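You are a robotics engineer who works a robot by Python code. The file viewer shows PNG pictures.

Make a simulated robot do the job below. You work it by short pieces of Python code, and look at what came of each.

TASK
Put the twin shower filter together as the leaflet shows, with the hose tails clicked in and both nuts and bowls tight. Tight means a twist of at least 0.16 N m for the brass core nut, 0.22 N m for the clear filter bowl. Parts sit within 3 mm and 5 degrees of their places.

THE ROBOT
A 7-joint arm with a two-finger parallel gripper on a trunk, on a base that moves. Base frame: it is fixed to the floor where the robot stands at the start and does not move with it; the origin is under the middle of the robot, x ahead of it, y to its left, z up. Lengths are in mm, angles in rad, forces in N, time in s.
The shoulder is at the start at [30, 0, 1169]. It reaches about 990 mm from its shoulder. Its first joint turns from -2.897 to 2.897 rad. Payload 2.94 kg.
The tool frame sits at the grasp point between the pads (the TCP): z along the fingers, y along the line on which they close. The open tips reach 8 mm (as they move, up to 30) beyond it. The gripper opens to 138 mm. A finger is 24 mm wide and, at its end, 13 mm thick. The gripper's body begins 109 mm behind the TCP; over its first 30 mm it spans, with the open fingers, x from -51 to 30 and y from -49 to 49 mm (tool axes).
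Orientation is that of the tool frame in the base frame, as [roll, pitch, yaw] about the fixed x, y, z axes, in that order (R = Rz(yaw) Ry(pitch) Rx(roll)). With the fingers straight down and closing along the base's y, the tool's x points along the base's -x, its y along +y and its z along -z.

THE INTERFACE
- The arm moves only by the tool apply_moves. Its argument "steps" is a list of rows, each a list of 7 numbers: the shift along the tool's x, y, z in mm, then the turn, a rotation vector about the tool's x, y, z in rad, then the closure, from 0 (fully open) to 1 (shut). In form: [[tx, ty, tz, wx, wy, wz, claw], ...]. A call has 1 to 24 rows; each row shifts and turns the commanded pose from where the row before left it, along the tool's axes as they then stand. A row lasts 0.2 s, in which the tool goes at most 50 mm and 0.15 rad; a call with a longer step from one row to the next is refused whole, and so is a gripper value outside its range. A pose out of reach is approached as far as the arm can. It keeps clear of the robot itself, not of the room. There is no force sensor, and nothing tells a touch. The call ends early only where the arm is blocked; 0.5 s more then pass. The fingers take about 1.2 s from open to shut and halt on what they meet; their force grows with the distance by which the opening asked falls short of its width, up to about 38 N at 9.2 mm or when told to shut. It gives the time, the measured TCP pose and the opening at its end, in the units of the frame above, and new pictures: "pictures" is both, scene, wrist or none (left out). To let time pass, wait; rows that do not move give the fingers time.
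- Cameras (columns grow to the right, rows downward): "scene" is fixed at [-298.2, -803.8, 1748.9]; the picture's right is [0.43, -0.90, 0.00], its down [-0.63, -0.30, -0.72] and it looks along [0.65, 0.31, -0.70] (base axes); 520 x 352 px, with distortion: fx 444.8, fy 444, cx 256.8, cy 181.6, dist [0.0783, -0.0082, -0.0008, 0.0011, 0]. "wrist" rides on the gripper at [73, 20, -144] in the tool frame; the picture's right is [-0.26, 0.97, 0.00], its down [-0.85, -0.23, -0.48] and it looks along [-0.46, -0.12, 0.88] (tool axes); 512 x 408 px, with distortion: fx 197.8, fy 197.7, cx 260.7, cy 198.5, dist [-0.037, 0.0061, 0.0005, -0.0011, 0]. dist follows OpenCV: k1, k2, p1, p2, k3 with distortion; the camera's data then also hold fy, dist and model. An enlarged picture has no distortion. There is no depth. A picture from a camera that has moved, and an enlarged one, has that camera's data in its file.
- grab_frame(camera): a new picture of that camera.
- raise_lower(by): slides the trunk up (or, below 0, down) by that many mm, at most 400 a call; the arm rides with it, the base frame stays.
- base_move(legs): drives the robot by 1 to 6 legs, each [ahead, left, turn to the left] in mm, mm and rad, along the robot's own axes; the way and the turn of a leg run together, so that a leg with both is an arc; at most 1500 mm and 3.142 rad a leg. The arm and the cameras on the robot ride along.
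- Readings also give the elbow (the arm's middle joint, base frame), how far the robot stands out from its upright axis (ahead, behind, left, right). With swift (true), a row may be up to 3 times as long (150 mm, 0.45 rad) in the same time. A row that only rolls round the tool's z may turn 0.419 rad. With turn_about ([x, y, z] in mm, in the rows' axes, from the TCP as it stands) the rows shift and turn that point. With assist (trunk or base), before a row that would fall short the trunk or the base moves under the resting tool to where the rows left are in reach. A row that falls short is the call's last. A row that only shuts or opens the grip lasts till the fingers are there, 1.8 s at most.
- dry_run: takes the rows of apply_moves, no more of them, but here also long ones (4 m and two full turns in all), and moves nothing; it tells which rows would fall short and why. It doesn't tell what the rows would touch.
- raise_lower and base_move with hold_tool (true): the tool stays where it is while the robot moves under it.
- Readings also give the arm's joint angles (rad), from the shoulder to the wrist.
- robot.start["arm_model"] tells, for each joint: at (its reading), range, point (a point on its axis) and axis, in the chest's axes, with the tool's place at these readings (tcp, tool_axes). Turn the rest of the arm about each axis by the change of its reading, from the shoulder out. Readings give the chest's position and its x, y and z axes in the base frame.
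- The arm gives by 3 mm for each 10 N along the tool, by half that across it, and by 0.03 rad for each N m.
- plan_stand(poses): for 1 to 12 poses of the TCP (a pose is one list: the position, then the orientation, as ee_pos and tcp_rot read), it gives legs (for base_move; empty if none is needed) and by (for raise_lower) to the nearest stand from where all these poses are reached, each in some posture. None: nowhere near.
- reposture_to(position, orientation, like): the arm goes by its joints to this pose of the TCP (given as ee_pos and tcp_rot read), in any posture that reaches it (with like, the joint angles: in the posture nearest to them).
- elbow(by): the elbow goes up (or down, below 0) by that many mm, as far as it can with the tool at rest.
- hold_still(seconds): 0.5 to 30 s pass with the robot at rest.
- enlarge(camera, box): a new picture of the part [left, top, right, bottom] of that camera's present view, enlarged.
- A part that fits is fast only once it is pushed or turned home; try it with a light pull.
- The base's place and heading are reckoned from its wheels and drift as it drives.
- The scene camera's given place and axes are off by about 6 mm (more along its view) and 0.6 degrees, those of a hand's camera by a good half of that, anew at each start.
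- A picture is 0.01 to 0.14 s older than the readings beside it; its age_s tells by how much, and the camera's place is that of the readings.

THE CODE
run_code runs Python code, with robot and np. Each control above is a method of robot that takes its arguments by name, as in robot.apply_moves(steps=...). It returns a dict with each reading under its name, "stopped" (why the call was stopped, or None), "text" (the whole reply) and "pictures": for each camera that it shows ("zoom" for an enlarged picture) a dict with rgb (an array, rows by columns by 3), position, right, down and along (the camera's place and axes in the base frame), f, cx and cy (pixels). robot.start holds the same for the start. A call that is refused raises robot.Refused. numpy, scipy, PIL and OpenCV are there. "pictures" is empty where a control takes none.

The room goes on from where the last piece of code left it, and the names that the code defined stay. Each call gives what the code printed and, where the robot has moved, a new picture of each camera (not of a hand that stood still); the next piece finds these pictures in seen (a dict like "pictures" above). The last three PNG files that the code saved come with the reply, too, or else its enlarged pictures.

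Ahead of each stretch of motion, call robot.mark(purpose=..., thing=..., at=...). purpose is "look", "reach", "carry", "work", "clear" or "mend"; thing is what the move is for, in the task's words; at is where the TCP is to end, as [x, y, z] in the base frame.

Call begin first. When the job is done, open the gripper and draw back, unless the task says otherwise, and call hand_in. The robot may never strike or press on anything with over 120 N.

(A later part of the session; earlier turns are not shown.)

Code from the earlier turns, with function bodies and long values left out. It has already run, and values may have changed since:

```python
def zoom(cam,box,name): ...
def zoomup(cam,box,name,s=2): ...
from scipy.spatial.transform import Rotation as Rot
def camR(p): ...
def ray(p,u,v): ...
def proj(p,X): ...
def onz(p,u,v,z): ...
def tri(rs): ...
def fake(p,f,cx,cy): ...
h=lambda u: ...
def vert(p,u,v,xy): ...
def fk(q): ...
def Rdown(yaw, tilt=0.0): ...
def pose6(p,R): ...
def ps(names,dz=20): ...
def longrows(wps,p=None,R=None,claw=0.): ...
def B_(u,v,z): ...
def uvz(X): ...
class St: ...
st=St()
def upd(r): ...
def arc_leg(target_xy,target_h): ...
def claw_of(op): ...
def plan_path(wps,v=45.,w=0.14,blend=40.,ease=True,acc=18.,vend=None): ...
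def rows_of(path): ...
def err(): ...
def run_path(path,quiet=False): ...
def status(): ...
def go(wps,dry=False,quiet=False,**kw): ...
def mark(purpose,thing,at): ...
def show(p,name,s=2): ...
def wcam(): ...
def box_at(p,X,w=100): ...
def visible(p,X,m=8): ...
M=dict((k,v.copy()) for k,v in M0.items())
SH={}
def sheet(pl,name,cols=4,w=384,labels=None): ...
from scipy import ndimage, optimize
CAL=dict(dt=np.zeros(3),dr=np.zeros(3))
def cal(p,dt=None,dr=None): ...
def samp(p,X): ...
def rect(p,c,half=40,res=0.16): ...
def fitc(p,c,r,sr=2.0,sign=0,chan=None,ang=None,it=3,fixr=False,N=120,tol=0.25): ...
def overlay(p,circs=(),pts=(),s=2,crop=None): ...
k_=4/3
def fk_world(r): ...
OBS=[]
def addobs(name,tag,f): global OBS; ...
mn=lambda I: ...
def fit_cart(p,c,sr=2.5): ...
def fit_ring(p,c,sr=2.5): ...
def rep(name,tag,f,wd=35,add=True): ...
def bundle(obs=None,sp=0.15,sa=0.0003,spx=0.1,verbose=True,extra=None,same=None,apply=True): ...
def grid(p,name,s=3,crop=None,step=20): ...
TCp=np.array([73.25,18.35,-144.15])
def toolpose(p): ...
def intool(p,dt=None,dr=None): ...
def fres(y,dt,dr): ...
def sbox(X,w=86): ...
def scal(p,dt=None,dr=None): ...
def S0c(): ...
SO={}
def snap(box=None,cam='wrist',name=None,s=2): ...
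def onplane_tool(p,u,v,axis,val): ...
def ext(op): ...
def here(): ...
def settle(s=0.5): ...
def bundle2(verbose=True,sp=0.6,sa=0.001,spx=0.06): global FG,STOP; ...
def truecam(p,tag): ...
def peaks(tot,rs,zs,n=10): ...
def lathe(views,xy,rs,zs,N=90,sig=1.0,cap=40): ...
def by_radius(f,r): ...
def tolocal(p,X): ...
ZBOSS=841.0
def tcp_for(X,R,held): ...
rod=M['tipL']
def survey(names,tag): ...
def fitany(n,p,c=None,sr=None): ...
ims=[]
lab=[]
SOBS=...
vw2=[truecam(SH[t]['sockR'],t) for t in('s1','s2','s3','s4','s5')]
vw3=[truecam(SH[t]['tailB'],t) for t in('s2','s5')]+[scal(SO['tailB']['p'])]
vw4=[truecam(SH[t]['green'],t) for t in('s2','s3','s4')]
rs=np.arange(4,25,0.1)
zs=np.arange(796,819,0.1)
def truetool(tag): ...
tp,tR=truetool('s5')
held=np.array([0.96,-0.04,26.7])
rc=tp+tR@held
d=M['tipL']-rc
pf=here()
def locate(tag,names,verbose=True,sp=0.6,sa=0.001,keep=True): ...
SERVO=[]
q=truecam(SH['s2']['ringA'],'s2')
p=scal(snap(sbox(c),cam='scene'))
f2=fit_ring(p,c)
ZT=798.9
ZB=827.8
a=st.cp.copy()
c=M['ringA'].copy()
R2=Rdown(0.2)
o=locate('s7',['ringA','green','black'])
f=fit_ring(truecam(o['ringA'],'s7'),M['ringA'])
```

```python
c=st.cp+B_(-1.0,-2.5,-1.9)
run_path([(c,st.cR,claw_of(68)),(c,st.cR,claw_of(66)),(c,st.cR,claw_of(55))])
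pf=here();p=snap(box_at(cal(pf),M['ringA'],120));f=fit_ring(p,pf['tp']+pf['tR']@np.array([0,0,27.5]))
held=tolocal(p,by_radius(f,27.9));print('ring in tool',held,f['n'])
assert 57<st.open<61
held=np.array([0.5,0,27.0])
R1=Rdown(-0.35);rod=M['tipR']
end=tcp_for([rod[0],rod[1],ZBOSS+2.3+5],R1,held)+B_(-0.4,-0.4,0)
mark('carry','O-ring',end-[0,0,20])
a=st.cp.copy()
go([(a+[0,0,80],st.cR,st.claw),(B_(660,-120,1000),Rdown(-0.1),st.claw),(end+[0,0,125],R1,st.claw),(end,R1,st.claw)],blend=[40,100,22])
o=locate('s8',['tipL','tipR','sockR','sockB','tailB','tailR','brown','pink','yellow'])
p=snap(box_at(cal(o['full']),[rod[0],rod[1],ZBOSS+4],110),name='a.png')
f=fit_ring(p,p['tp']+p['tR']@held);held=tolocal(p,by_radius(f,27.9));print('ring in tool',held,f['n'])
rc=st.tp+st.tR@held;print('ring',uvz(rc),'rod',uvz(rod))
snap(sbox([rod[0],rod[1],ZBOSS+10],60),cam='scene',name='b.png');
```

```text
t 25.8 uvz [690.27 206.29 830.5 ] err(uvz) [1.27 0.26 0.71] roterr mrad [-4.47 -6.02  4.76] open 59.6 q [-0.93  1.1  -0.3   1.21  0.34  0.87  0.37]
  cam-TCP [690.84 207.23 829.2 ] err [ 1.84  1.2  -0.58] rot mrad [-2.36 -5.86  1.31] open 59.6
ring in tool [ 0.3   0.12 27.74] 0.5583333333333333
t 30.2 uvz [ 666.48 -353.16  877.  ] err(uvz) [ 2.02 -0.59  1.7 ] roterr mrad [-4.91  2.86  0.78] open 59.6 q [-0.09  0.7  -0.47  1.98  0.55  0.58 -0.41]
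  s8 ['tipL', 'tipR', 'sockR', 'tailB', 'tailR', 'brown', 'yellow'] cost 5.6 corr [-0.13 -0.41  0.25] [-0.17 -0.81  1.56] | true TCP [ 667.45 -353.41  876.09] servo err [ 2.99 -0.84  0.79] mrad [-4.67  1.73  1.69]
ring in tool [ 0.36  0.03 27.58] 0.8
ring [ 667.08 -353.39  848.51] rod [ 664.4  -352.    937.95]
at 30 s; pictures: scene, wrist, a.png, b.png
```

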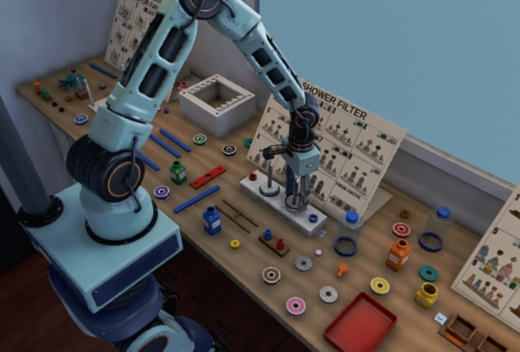

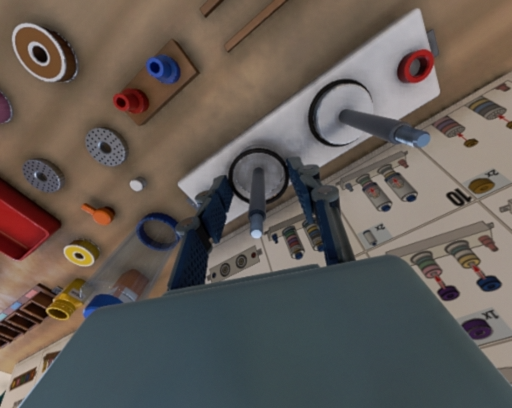

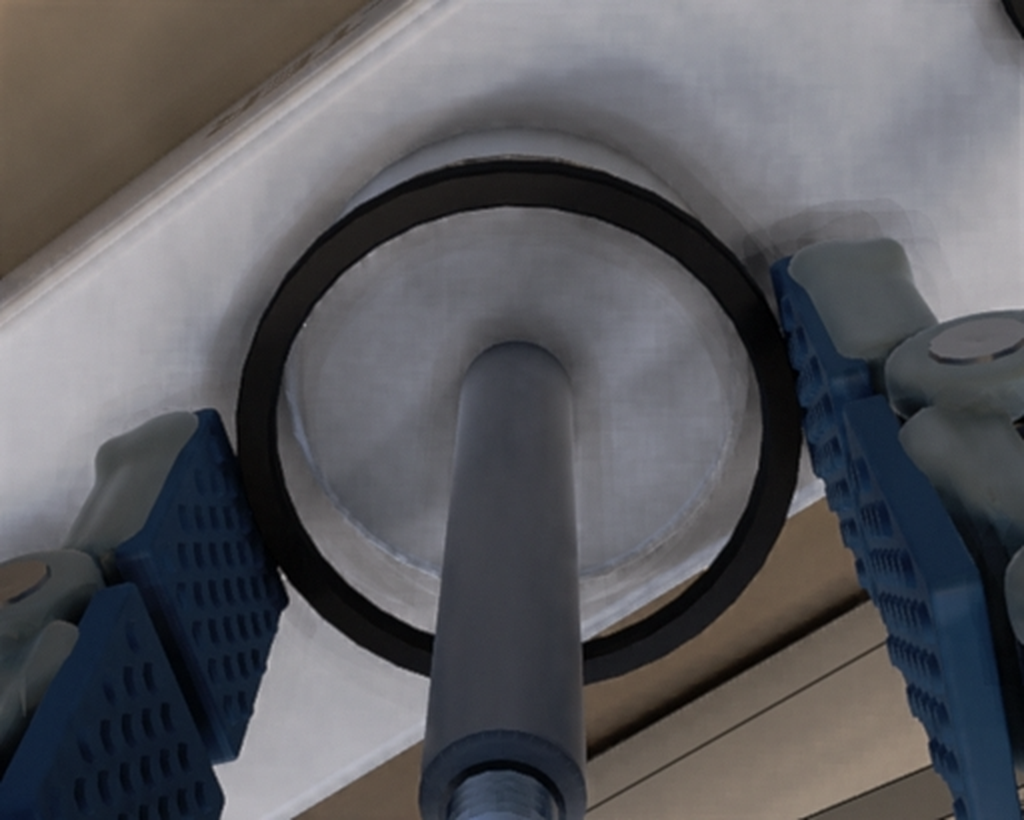

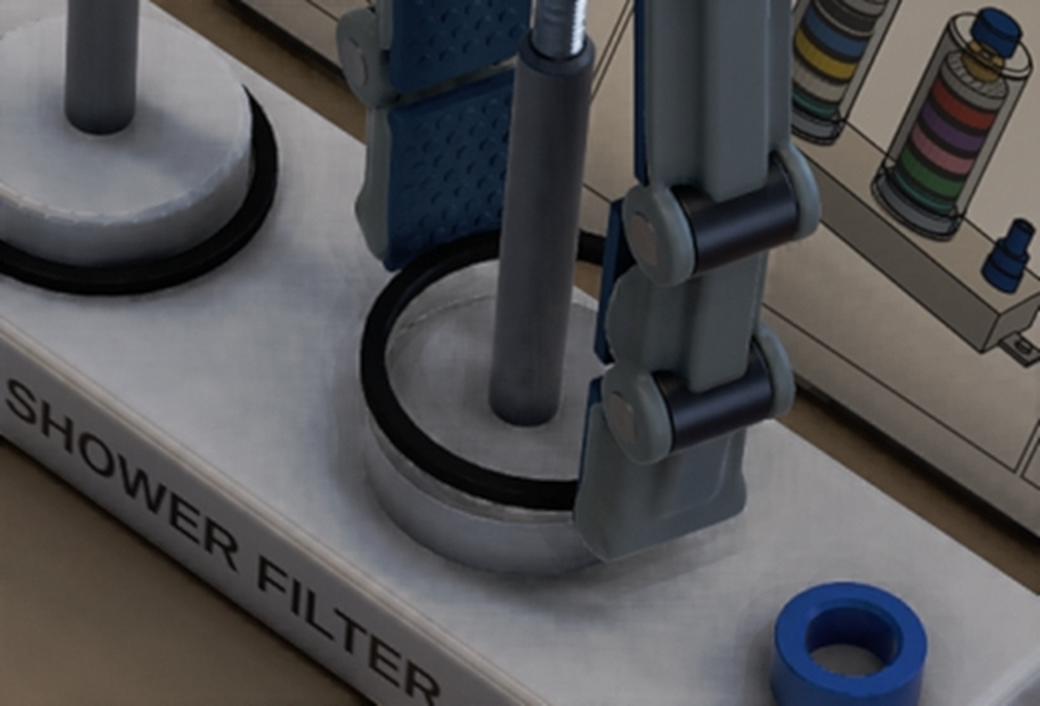

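```python
ims=[];lab=[]
for n,zz in(('mesh1',ZT+9),('mesh2',ZT+9)):
    print(n,uvz(M[n]))
o['mesh1']=snap(box_at(cal(o['full']),M['mesh1'],100));o['mesh2']=snap(box_at(cal(o['full']),M['mesh2'],100));o['bowl1']=snap(box_at(cal(o['full']),M['bowl1'],120))
d=rod-rc;d[2]=ZB+2.1+0.5-rc[2];print(uvz(d))
a=st.cp.copy();c=a+d
run_path([(a+[d[0],d[1],z_],st.cR,st.claw) for z_ in(-0.5,-2,-6,-11,-16,d[2])])
o=locate('s9',['tipL','sockR','tailB','tailR','brown','yellow'])
p=snap(box_at(cal(o['full']),[rod[0],rod[1],ZB+4],110))
p2=snap(sbox([rod[0],rod[1],ZBOSS],60),cam='scene');sheet([p,p2],'a.png',cols=2,w=780)
```

```text
mesh1 [ 547.42 -487.45  809.76]
mesh2 [ 522.64 -586.78  807.94]
[ -2.68   1.39 -18.11]
t 31.6 uvz [ 663.32 -349.93  859.5 ] err(uvz) [1.53 1.25 2.31] roterr mrad [-4.91  2.86  0.78] open 59.6 q [-0.07  0.73 -0.44  1.99  0.58  0.54 -0.43]
  s9 ['sockR', 'tailB', 'tailR', 'brown', 'yellow'] cost 4.7 corr [-0.55 -1.22 -0.04] [ 0.51 -0.49 -0.15] | true TCP [ 664.   -351.51  858.56] servo err [ 2.21 -0.33  1.36] mrad [-3.94  0.35  2.34]
at 32 s; pictures: scene, wrist, a.png
```

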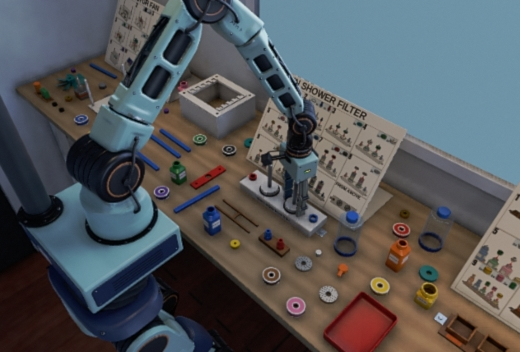

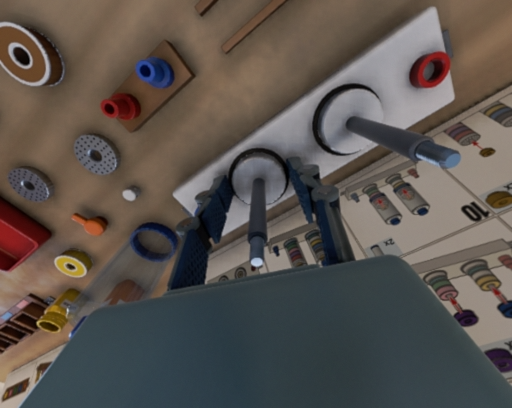

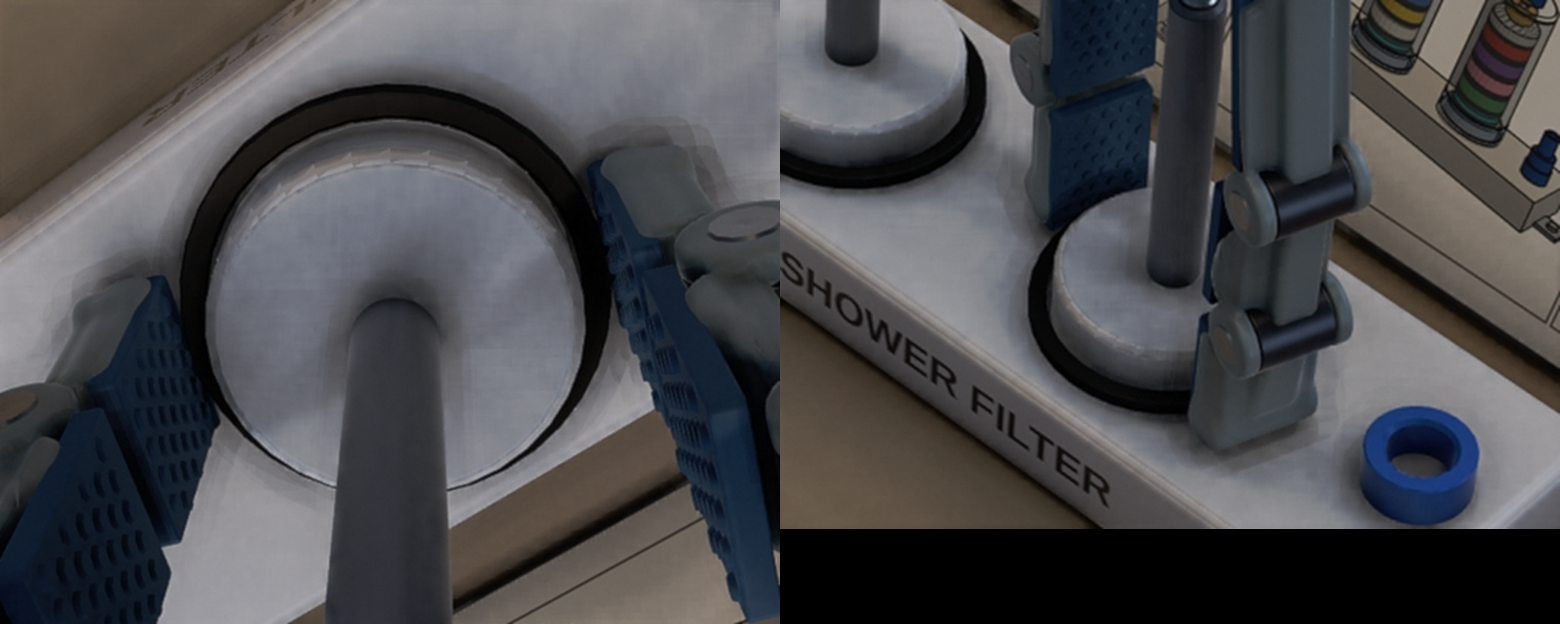

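```python
a=st.cp.copy()
mark('clear','O-ring',a+[0,0,130])
run_path([(a-[0,0,0.6],st.cR,st.claw),(a-[0,0,0.6],st.cR,claw_of(71))],quiet=True)
ZCOL=823.3
c=M['tailB'].copy();c[2]=ZCOL+0.8+30.1+3;R2=Rdown(-0.3)
mark('reach','blue hose tail',c)
go([(a+[0,0,45],st.cR,claw_of(71)),(a+[0,0,128],st.cR,claw_of(52)),(c+[0,0,95],R2,claw_of(27)),(c,R2,claw_of(27))],blend=[0,22,45])
o=locate('s10',['tailB','tailR','brown','pink','yellow','sockB','sockR','tipR','tipL'])
print('rel',uvz(M['tailB']-st.tp))
p=snap(box_at(cal(o['full']),M['tailB']-[0,0,10],110))
p2=snap(sbox([rod[0],rod[1],ZBOSS],60),cam='scene');p3=snap(sbox(M['tailB'],60),cam='scene');sheet([p,p2,p3],'a.png',cols=2,w=780)
```

```text
t 35.0 uvz [ 541.08 -367.89  856.5 ] err(uvz) [-0.87  0.02 -0.7 ] roterr mrad [-2.41 -2.4   1.77] open 27.1 q [ 0.12  0.57 -0.36  2.35  0.68  0.3  -0.78]
  s10 ['tailB', 'brown', 'pink', 'sockR'] cost 7.9 corr [-0.38 -1.48 -1.41] [ 0.11 -0.47 -0.18] | true TCP [ 541.97 -368.59  856.9 ] servo err [ 0.02 -0.68 -0.3 ] mrad [-2.31 -2.6   1.65]
rel [ -0.02   0.68 -16.26]
at 35 s; pictures: scene, wrist, a.png
```

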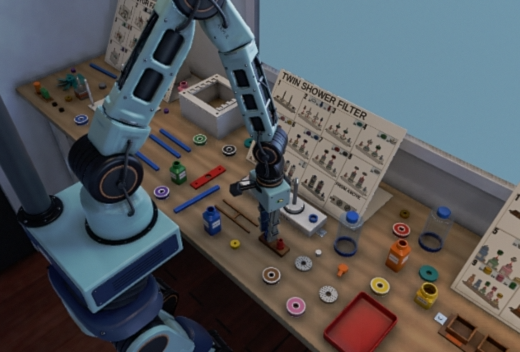

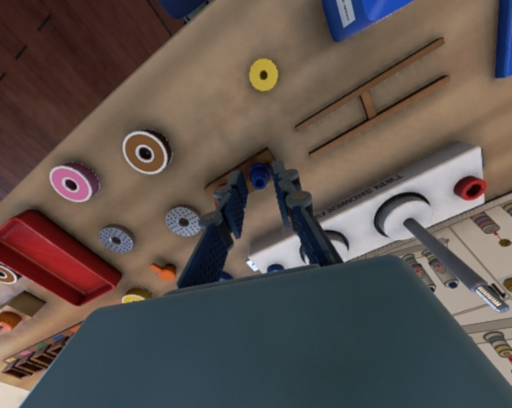

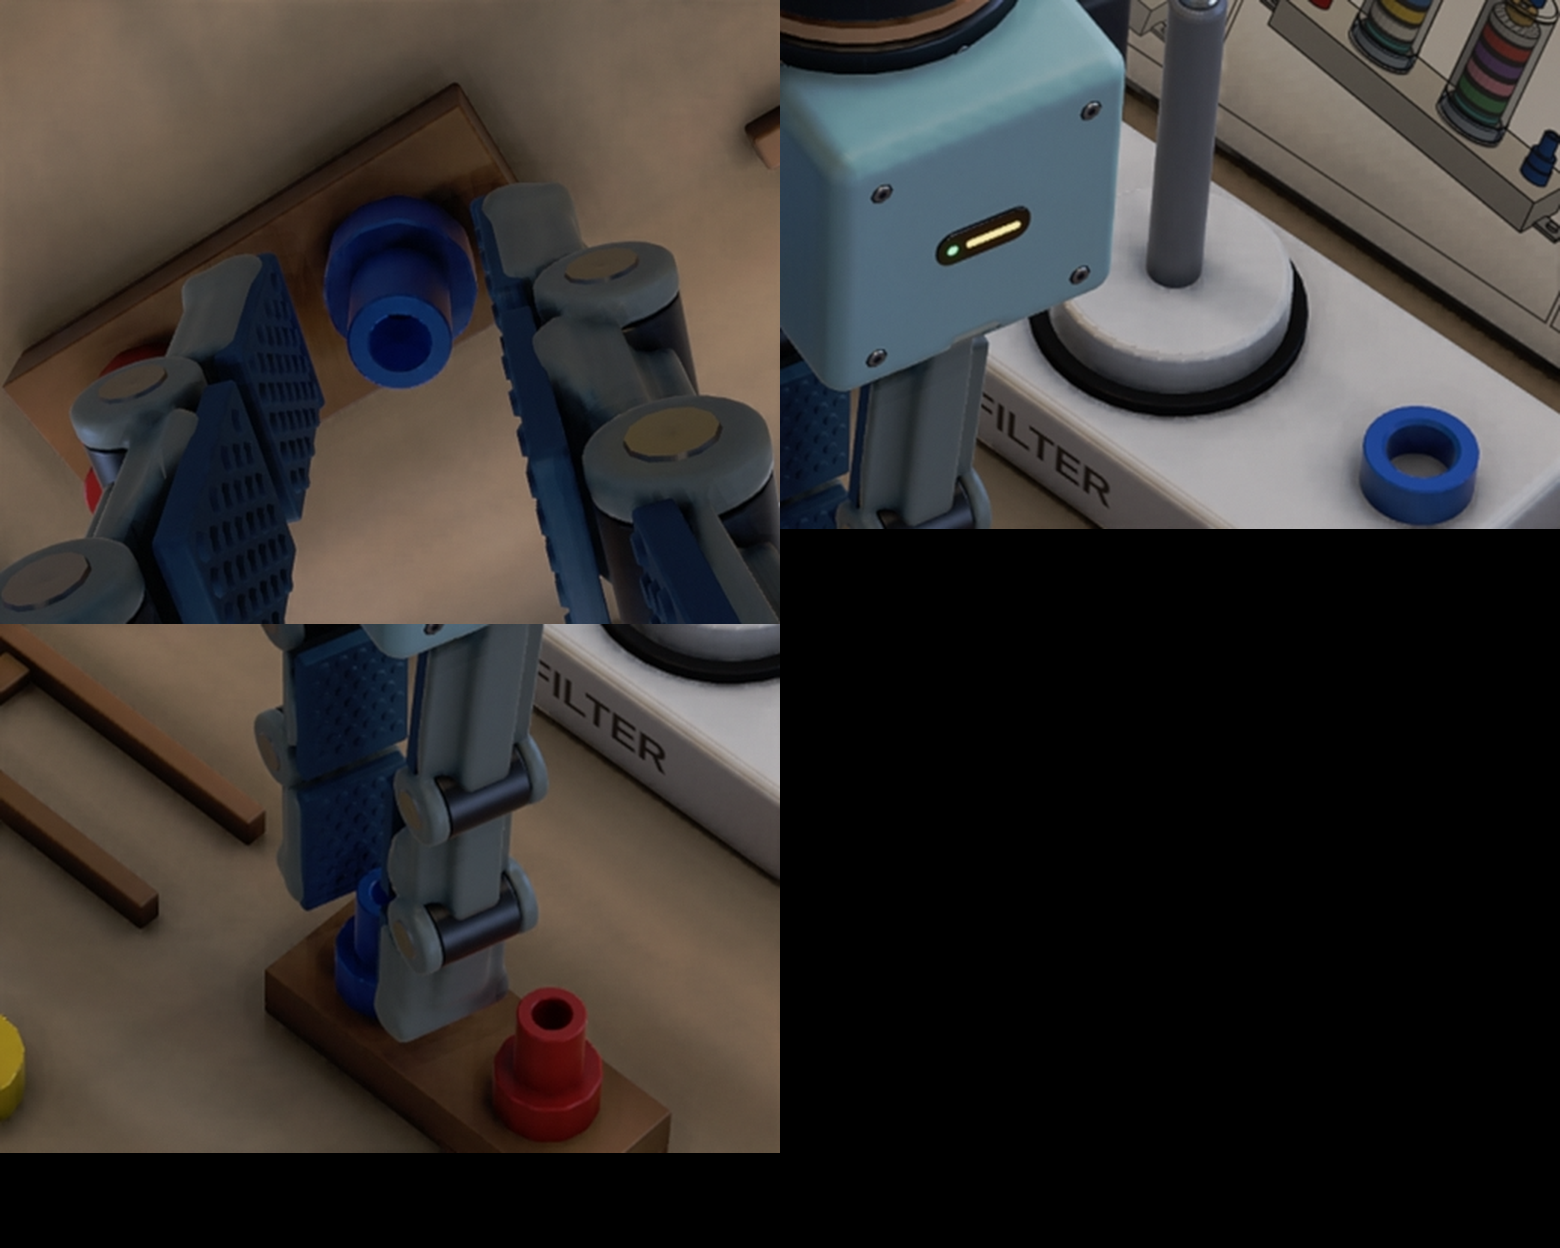

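```python
c=st.cp+B_(0,0.7,-2.6)
run_path([(c,st.cR,claw_of(24)),(c,st.cR,claw_of(20)),(c,st.cR,claw_of(4))])
o=locate('s11',['brown','pink','sockR'])
p=snap(box_at(cal(o['full']),M['tailB']-[0,0,10],86));q=truecam(p,'s11');f=fitany('tailB',q);print(uvz(f['c']),f['r'],f['n'],'before',uvz(M['tailB']))
heldT=st.tR.T@(f['c']-st.tp);print('tail top in tool',heldT);show(p,'b.png')
assert 10<st.open<15
R1=Rdown(-0.3);sk=M['sockB']
end=tcp_for(sk+[0,0,5+39],R1,heldT)
mark('carry','blue hose tail',end-[0,0,17])
a=st.cp.copy()
go([(a+[0,0,22],st.cR,st.claw),(a+[0,0,62],st.cR,st.claw),(end+[0,0,22],R1,st.claw),(end,R1,st.claw)],blend=[0,20,11],v=35,acc=12)
o=locate('s12',['tipL','tipR','sockR','tailR','brown','pink','yellow'])
p=snap(box_at(cal(o['full']),sk+[0,0,18],86));p2=snap(sbox(sk+[0,0,15],45),cam='scene');sheet([p,p2],'a.png',cols=2,w=780)
```

```text
t 36.0 uvz [ 542.27 -367.36  854.5 ] err(uvz) [ 0.32 -0.15 -0.1 ] roterr mrad [-2.41 -2.4   1.77] open 13.1 q [ 0.13  0.58 -0.35  2.35  0.68  0.3  -0.79]
  s11 ['brown', 'pink', 'sockR'] cost 4.8 corr [-0.79 -1.5  -0.4 ] [ 0.56 -0.    0.17] | true TCP [ 542.82 -367.48  854.47] servo err [ 0.87 -0.27 -0.13] mrad [-3.13 -2.98  0.96]
[ 542.5  -367.46  840.63] 4.221363477222472 0.8333333333333334 before [ 541.95 -367.91  840.63]
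tail top in tool [ 0.36 -0.05 13.83]
t 38.4 uvz [ 663.93 -419.44  897.8 ] err(uvz) [-0.66  0.62  1.5 ] roterr mrad [-2.41 -2.4   1.77] open 13.1 q [ 0.02  0.7  -0.52  1.9   0.54  0.67 -0.57]
  s12 ['tipR', 'sockR', 'pink', 'yellow'] cost 5.3 corr [-0.16 -0.91 -0.07] [ 2.12 -0.6   0.56] | true TCP [ 665.43 -420.94  898.18] servo err [ 0.85 -0.89  1.88] mrad [-1.69 -3.7   2.23]
at 38 s; pictures: scene, wrist, b.png, a.png
```

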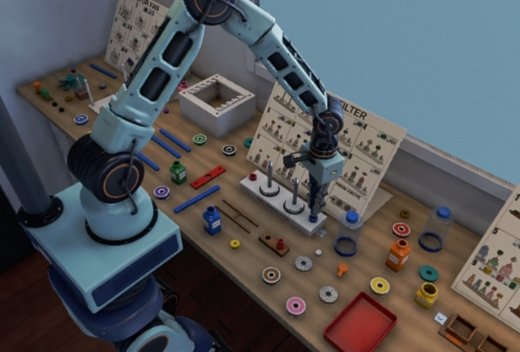

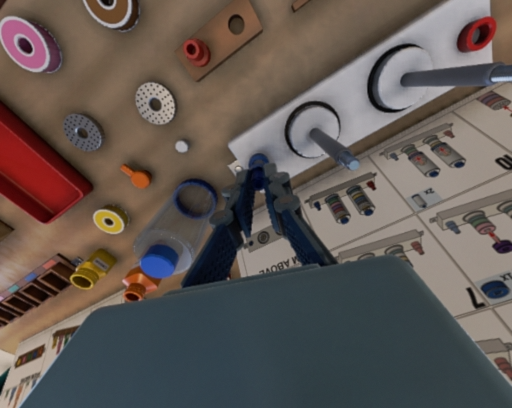

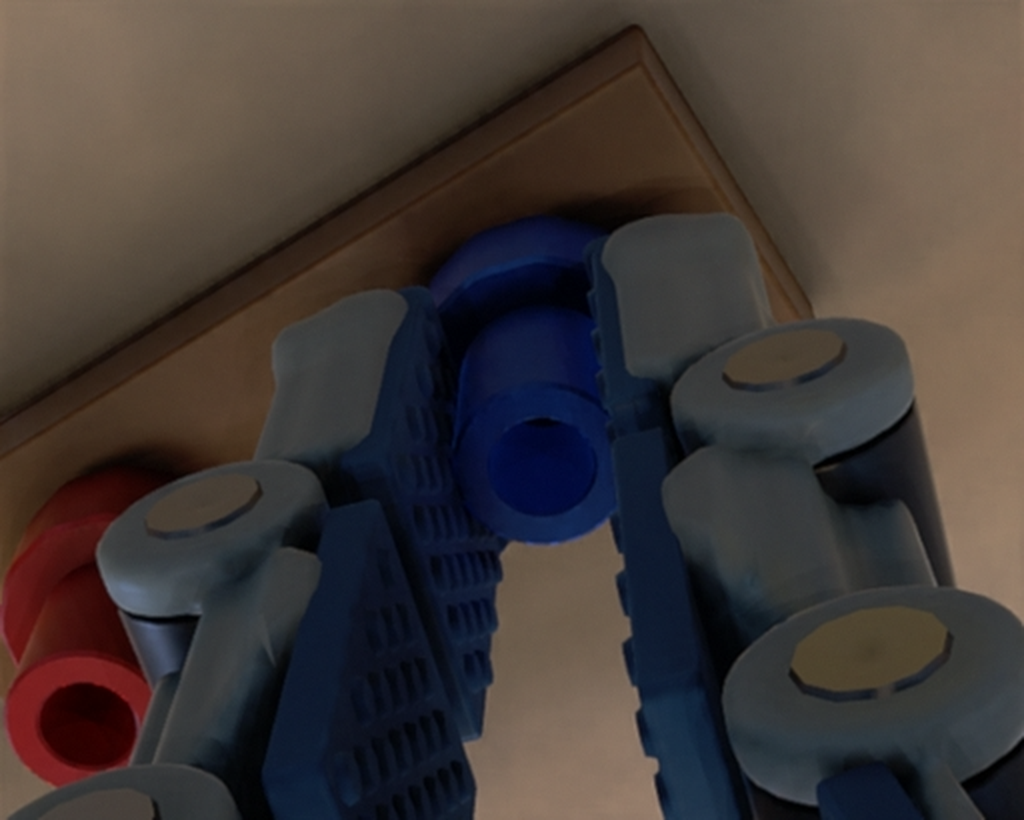

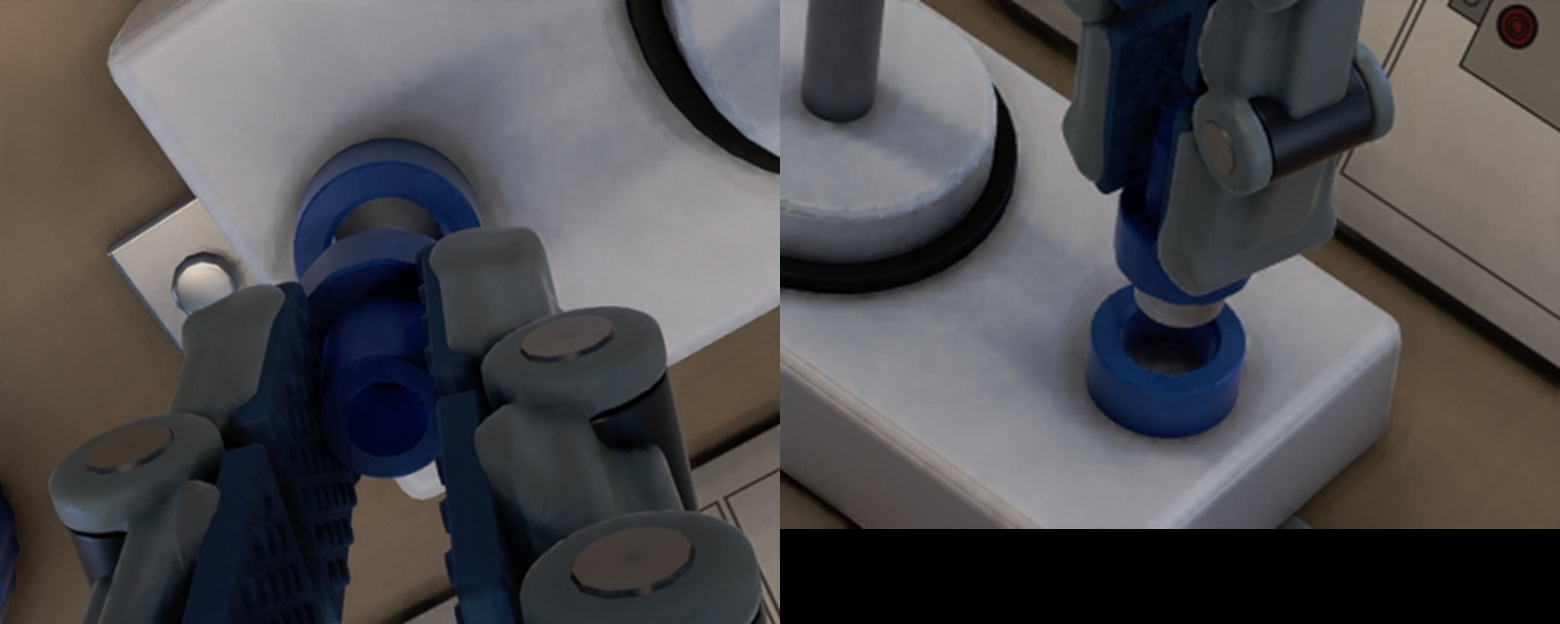

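```python
OBS=[o_ for o_ in OBS if not(o_[0]=='ringA')]
x=bundle2(sp=0.7,sa=0.001)
st.tp,st.tR=truetool('s12');q=truecam(p,'s12')
top=st.tp+st.tR@heldT;f=fitc(q,top,4.1,sr=0.8,sign=1);print('top pred',uvz(top),'fit',uvz(f['c']),f['r'],f['n'],'socket',uvz(M['sockB']))
def gam(p,g=0.55):
    q=dict(p);q['rgb']=np.clip((p['rgb']/255.)**g*255,0,255).astype(np.uint8);return q
cs=[(top,7),(top-[0,0,17.4],11),(top-[0,0,27],11),(top-[0,0,37],6.8),(M['sockB'],8.2),(M['sockB'],11.7)]
sheet([overlay(gam(q),cs,crop=(top-[0,0,20],28),s=3),overlay(gam(scal(p2)),cs,crop=(top-[0,0,35],28),s=3)],'a.png',cols=2,w=780)
```

```text
cost 204.96783008741644 dt [-0.06  2.62 -8.4 ] +- [0.3  0.13 0.01] dr mrad [-2.98 -4.35 -1.8 ] +- [0.55 0.69 0.92]
scene [ 0.22 -6.63 -6.13] [-3.78 -0.45 -6.09]
fing [ 11.83  38.67  26.92  -5.13  13.78  52.02 -10.17  40.11  13.94  53.02 -50.4 ] [0.13 0.17 0.48 0.61 0.34 0.13 0.33 0.22 0.33 0.13 0.28]
  black [717.04 -28.93 815.75] [('s1', 0.01, 19.32), ('s5', 0.02, 19.4), ('s6', 0.0, 19.39), ('s7', 0.01, 19.4)] [[-0.2, -0.2]]
  brown [ 463.34 -453.34  815.75] [('s1', 0.02, 19.44), ('s2', 0.06, 19.51), ('s8', 0.02, 19.43), ('s9', 0.01, 19.44), ('s10', 0.04, 19.42), ('s11', 0.03, 19.46)] [[0.2, -0.1]]
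  green [685.49  79.53 815.75] [('s2', 0.01, 19.3), ('s3', 0.01, 19.35), ('s4', 0.01, 19.38), ('s7', 0.01, 19.41)] [[0.1, -0.1]]
  pink [ 442.25 -550.79  815.75] [('s1', 0.03, 19.46), ('s10', 0.04, 19.43), ('s11', 0.03, 19.51), ('s12', 0.01, 19.49)] [[0.0, -0.0]]
  purple [448.09 -29.22 815.75] [] [[0.0, -0.0]]
  red [ 814.58 -600.81  815.75] [('s1', 0.01, 19.33)] [[-0.1, -0.0]]
  ringB [632.47   3.34 801.92] [('s1', 0.14, 27.78), ('s2', 0.08, 27.8), ('s3', 0.09, 27.84), ('s4', 0.05, 27.87)] [[0.1, -0.2]]
  sockB [ 664.28 -419.01  839.17] [('s1', 0.09, 8.15), ('s2', 0.06, 8.11), ('s5', 0.04, 8.14), ('s6', 0.06, 8.18)] [[0.0, 16.6]]
  sockR [ 664.44 -189.    839.16] [('s1', 0.07, 8.19), ('s2', 0.04, 8.17), ('s3', 0.02, 8.19), ('s4', 0.02, 8.2), ('s5', 0.04, 8.2), ('s6', 0.03, 8.21), ('s8', 0.05, 8.21), ('s9', 0.02, 8.2), ('s10', 0.08, 8.18), ('s11', 0.01, 8.17), ('s12', 0.02, 8.18)] [[1.4, 14.3]]
  tailB [ 542.35 -367.01  841.58] [('s1', 0.04, 4.16), ('s2', 0.04, 4.03), ('s5', 0.01, 4.0), ('s6', 0.01, 3.99), ('s8', 0.06, 4.06), ('s9', 0.02, 4.05), ('s10', 0.08, 4.18)] [[0.0, -0.2]]
  tailR [ 542.31 -411.05  841.58] [('s1', 0.02, 4.15), ('s2', 0.0, 4.05), ('s5', 0.01, 4.0), ('s6', 0.01, 3.99), ('s8', 0.07, 4.02), ('s9', 0.03, 4.04)] [[-0.2, 0.0]]
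  tipL [ 664.47 -257.03  938.65] [('s1', 0.02, 2.95), ('s5', 0.01, 2.97), ('s8', 0.02, 2.98)] [[-0.3, -0.3]]
  tipR [ 664.34 -351.13  938.65] [('s1', 0.01, 2.98), ('s2', 0.04, 3.01), ('s5', 0.01, 3.0), ('s6', 0.03, 3.0), ('s8', 0.01, 2.98), ('s12', 0.01, 2.97)] [[-0.2, -0.2]]
  yellow [ 625.23 -657.58  815.74] [('s8', 0.01, 19.39), ('s9', 0.0, 19.4), ('s12', 0.01, 19.45)] [[0.1, -0.1]]
 stop s1 [-0.15  0.78 -0.67] [-0.28  1.15  0.84] true TCP [ 590.59 -369.09 1041.1 ] cam TCP [ 590.89 -369.87 1041.82]
 stop s10 [ 0.07 -0.55 -1.19] [-0.53 -0.22 -0.45] true TCP [ 542.37 -367.77  857.13] cam TCP [ 542.29 -367.11  858.28]
 stop s11 [-0.49 -0.8  -0.19] [ 0.47 -0.08  0.07] true TCP [ 543.13 -366.8   854.68] cam TCP [ 543.61 -366.07  854.89]
 stop s12 [0.12 0.32 0.08] [1.29 0.16 0.22] true TCP [ 665.59 -419.86  898.32] cam TCP [ 665.48 -420.39  898.3 ]
 stop s2 [ 0.17 -0.11  0.27] [-0.07  0.42 -1.32] true TCP [ 612.39 -164.45 1005.8 ] cam TCP [ 612.3  -164.22 1005.56]
 stop s3 [0.66 0.22 0.43] [ 0.11 -0.15  0.08] true TCP [629.1   -0.35 876.95] cam TCP [628.41  -0.59 876.51]
 stop s4 [-0.17 -0.24  0.25] [-0.46  0.05  0.37] true TCP [630.37   3.89 832.36] cam TCP [630.56   4.17 832.12]
 stop s5 [0.35 0.95 0.82] [-0.36 -0.45 -0.72] true TCP [ 666.   -256.22  875.8 ] cam TCP [ 665.6  -257.06  874.93]
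 stop s6 [-0.34 -0.68 -0.95] [-0.15 -0.46  0.26] true TCP [ 665.64 -257.57  857.75] cam TCP [ 665.9  -256.89  858.66]
 stop s7 [ 0.17  0.07 -0.11] [ 0.14 -0.02 -0.08] true TCP [690.46 210.69 831.12] cam TCP [690.28 210.6  831.22]
 stop s8 [-0.    0.48  0.57] [-0.57 -0.42  1.36] true TCP [ 667.51 -352.6   876.41] cam TCP [ 667.38 -353.07  875.78]
 stop s9 [-0.44 -0.34  0.31] [ 0.04 -0.09 -0.35] true TCP [ 664.04 -350.71  858.9 ] cam TCP [ 664.49 -350.36  858.59]
top pred [ 665.26 -419.83  884.49] fit [ 665.42 -419.96  884.49] 4.232060081793321 0.875 socket [ 664.28 -419.01  839.17]
at 38 s; pictures: a.png
```

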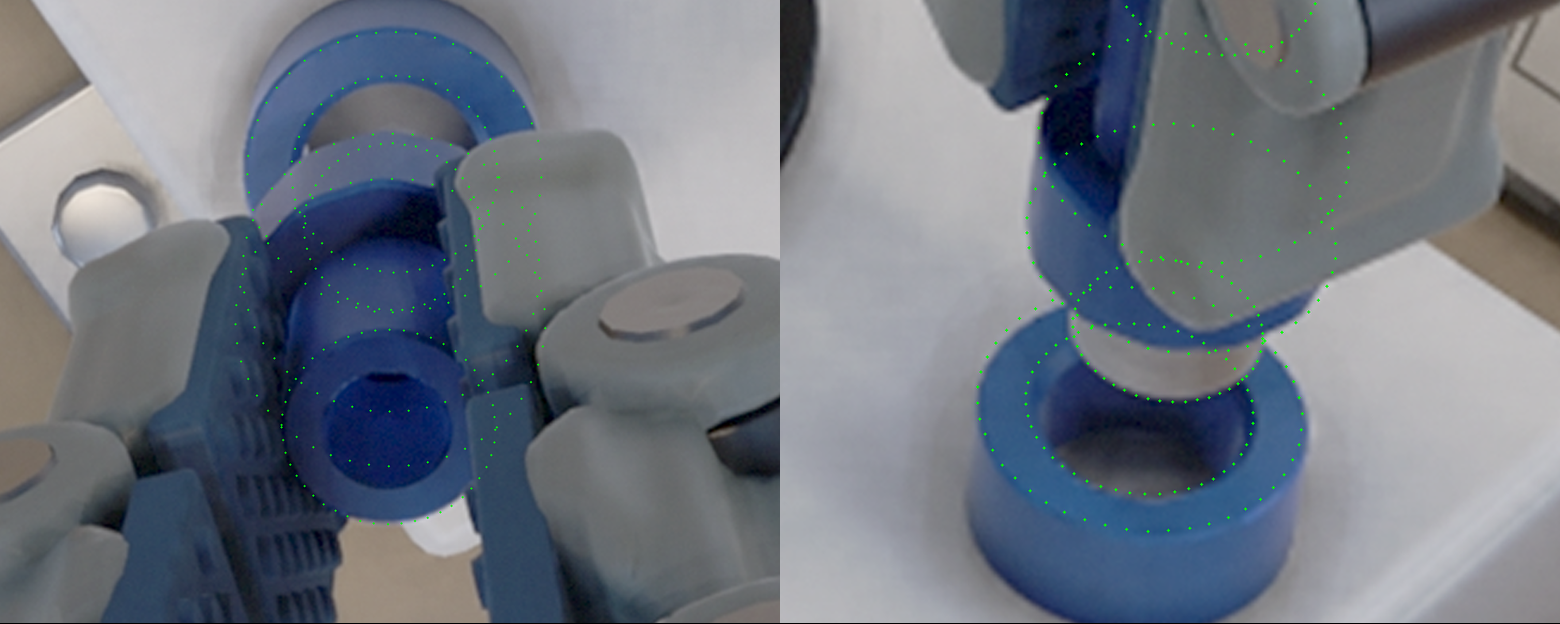

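```python
SOBS=[o_ for o_ in SOBS if 'sock' not in o_[0]]
x=bundle2(verbose=False,sp=0.7,sa=0.001)
ZT=M['green'][2]-16.0;print(ZT,uvz(M['sockB']),uvz(M['ringB']))
st.tp,st.tR=truetool('s12');heldT=np.array([0.27,-0.1,13.83]);top=st.tp+st.tR@heldT
d=M['sockB']+[0,0,27]-top;print(uvz(d))
a=st.cp.copy();seat=a+d
mark('work','blue hose tail',seat)
run_path([(a+[d[0],d[1],z_],st.cR,st.claw) for z_ in(-1,-4,-7,-10,-13,-16,d[2]-1,d[2]-4,d[2]-7,d[2]-7)])
def tailstate(tag,sk,names):
    o=locate(tag,names)
    p=snap(box_at(cal(o['full']),sk+[0,0,18],86));p2=snap(sbox(sk+[0,0,10],45),cam='scene');q=truecam(p,tag)
    top=st.tp+st.tR@heldT;f=fitc(q,top,4.1,sr=1.2,sign=1)
    o_,d_=ray(q,*f['px']);t=np.dot(sk[:2]-o_[:2],d_[:2])/np.dot(d_[:2],d_[:2])
    print('top by tool',uvz(top-sk),'fit',uvz(f['c']-sk),f['r'],f['n'],'height if on axis',(o_+t*d_-sk)[2])
    top=sk+[0,0,27];cs=[(top,7),(top-[0,0,17.4],11),(top-[0,0,27],11),(sk,12)]
    sheet([overlay(gam(q),cs,crop=(top-[0,0,15],28),s=3),overlay(gam(scal(p2)),cs,crop=(top-[0,0,25],28),s=3)],'a.png',cols=2,w=780)
tailstate('s13',M['sockB'],['tipR','sockR','tailR','brown','pink','yellow'])
```

```text
799.9539756126453 [ 664.35 -419.21  838.94] [632.56   3.42 801.92]
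[ -0.98   0.68 -18.48]
t 40.5 uvz [ 663.49 -420.02  879.  ] err(uvz) [-0.11 -0.64  8.18] roterr mrad [-4.62 -2.75 -2.23] open 13.1 q [ 0.04  0.74 -0.49  1.9   0.56  0.64 -0.59]
  s13 ['tipR', 'sockR', 'yellow'] cost 5.1 corr [-0.2  -1.13  0.83] [-0.43  0.04 -2.51] | true TCP [ 664.99 -419.28  879.67] servo err [1.39 0.1  8.85] mrad [-4.22 -3.44 -0.77]
top by tool [ 0.4  -0.14 26.9 ] fit [ 0.5  -0.19 26.9 ] 4.244779955598819 0.7333333333333333 height if on axis 28.0384586367569
at 41 s; pictures: scene, wrist, a.png
```

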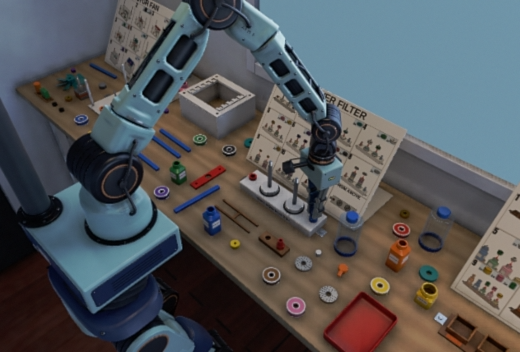

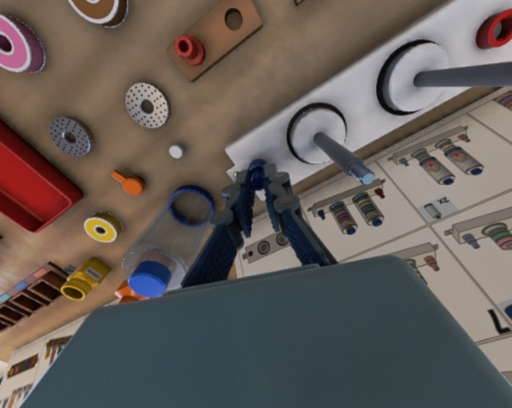

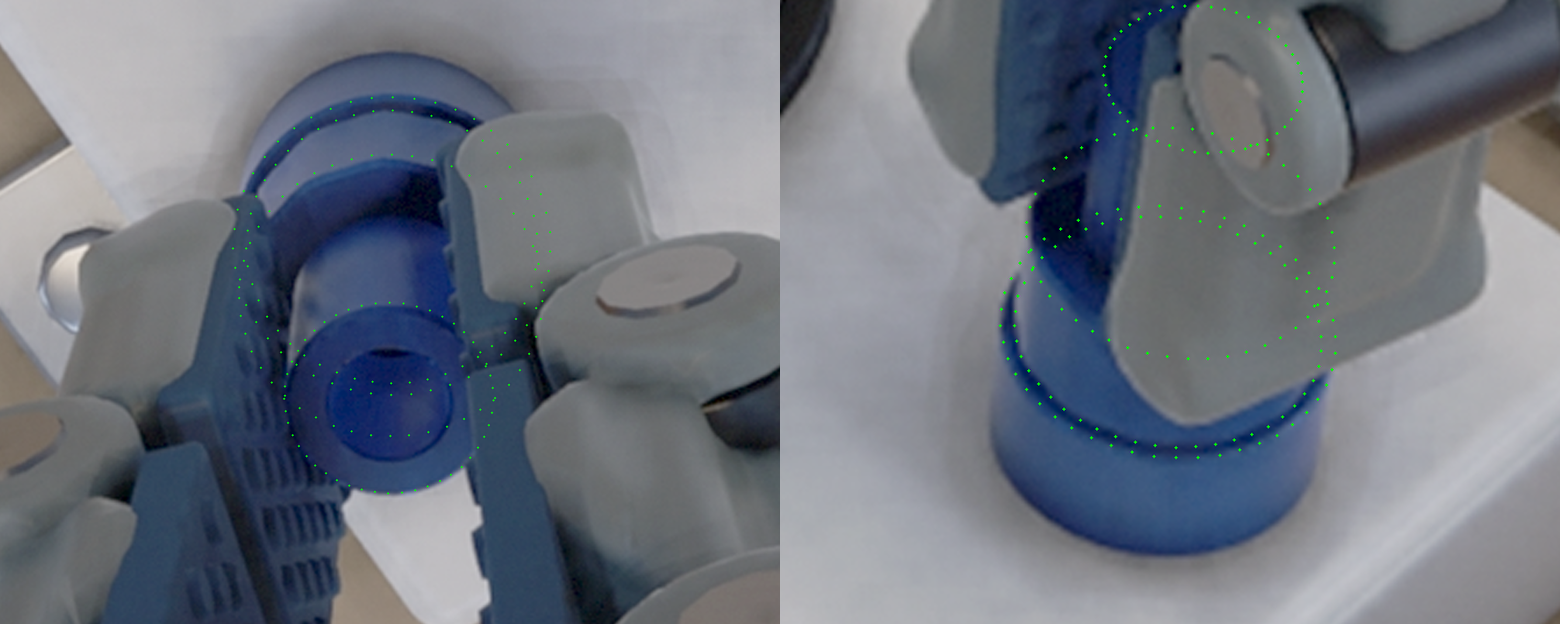

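```python
run_path([(seat+[0,0,z_],st.cR,st.claw) for z_ in(-3,0,2.5,2.5)])
tailstate('s14',M['sockB'],['tipR','sockR','tailR','brown','pink','yellow'])
```

```text
t 41.4 uvz [ 663.49 -420.02  879.  ] err(uvz) [-0.11 -0.64 -1.32] roterr mrad [-4.32 -1.8  -0.23] open 13.1 q [ 0.04  0.73 -0.49  1.91  0.55  0.63 -0.58]
  s14 ['tipR', 'yellow'] cost 4.7 corr [-0.29 -1.16  0.91] [-0.34  0.49 -1.96] | true TCP [ 664.96 -419.27  879.72] servo err [ 1.36  0.1  -0.59] mrad [-4.46 -1.42  0.13]
top by tool [ 0.34 -0.14 26.95] fit [ 0.41 -0.2  26.95] 4.253176779699931 0.775 height if on axis 27.93283669463176
at 41 s; pictures: scene, wrist, a.png
```

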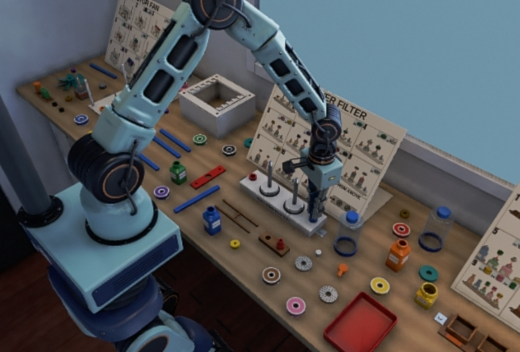

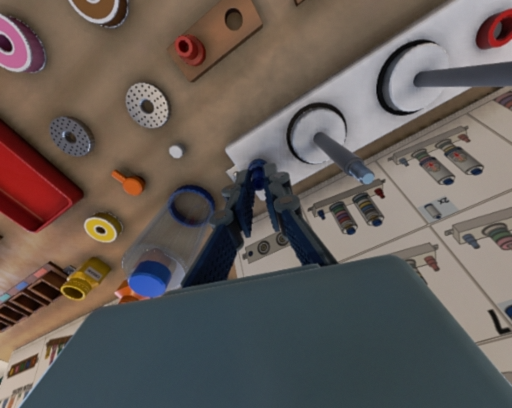

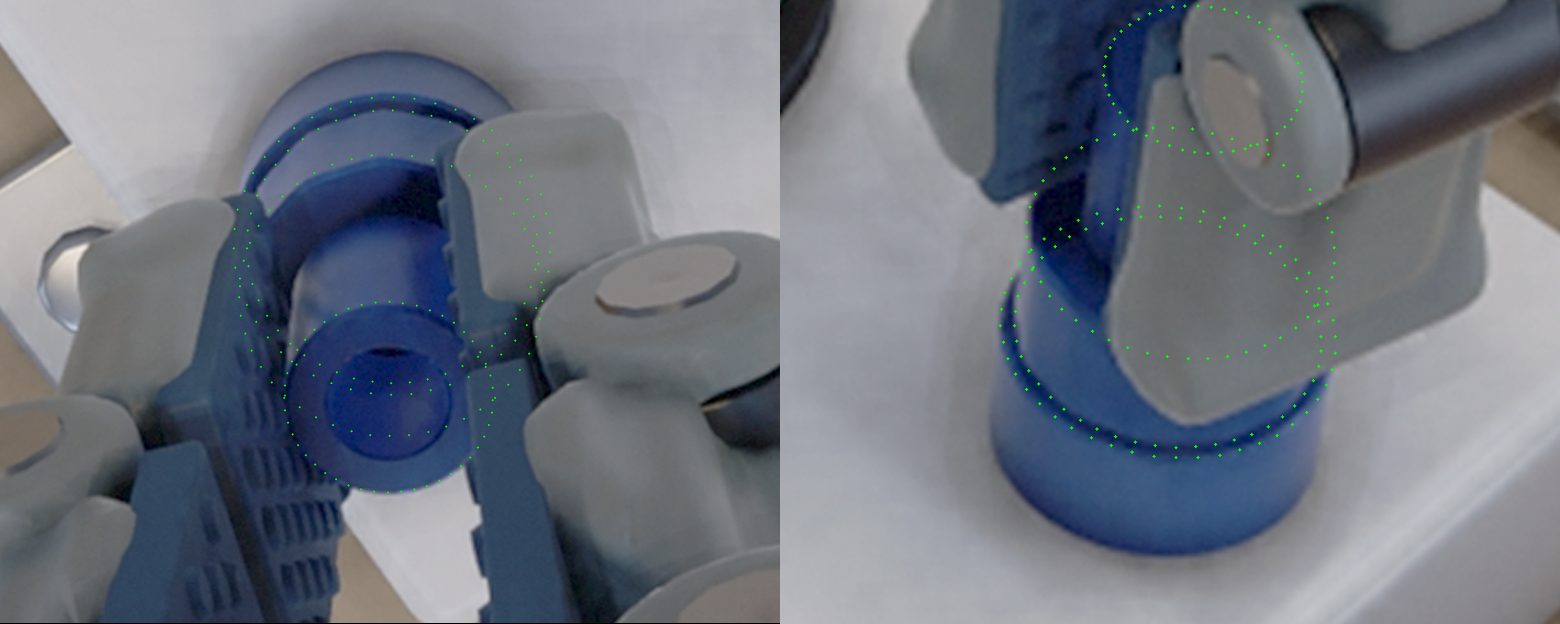

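```python
z0=st.p[2]
run_path([(seat+[0,0,4.0],st.cR,st.claw)])
assert abs(st.p[2]-z0)<0.4
a=seat.copy()
mark('clear','blue hose tail',a+[0,0,40])
run_path([(a,st.cR,st.claw),(a,st.cR,claw_of(27))],quiet=True)
c=M['tailR'].copy();c[2]=M['tailR'][2]-17.4+0.9+30.1+3;R2=Rdown(-0.15)
mark('reach','red hose tail',c)
go([(a+[0,0,42],st.cR,claw_of(27)),(c+[0,0,55],R2,claw_of(27)),(c,R2,claw_of(27))],blend=[15,25],v=40,acc=14)
o=locate('s15',['tailR','brown','pink','yellow','sockR','tipR','tipL'])
print('rel',uvz(M['tailR']-st.tp))
p=snap(box_at(cal(o['full']),M['tailR']-[0,0,10],110))
p2=snap(sbox(M['sockB']+[0,0,10],45),cam='scene');sheet([p,p2],'a.png',cols=2,w=780)
```

```text
t 41.8 uvz [ 663.59 -419.98  879.  ] err(uvz) [-0.02 -0.61 -2.82] roterr mrad [-4.32 -1.8  -0.23] open 13.1 q [ 0.04  0.73 -0.49  1.91  0.55  0.64 -0.58]
t 45.1 uvz [ 542.95 -410.2   860.1 ] err(uvz) [0.62 0.83 1.83] roterr mrad [-3.26  2.51  1.78] open 27.4 q [ 0.22  0.59 -0.37  2.28  0.6   0.36 -0.95]
  s15 ['tailR', 'brown', 'pink', 'yellow', 'sockR'] cost 4.2 corr [-1.55  0.27  0.41] [-0.42 -0.54 -0.41] | true TCP [ 543.74 -409.93  859.58] servo err [1.41 1.1  1.31] mrad [-2.9   2.38  0.89]
rel [ -1.41  -1.1  -17.91]
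at 45 s; pictures: scene, wrist, a.png
```

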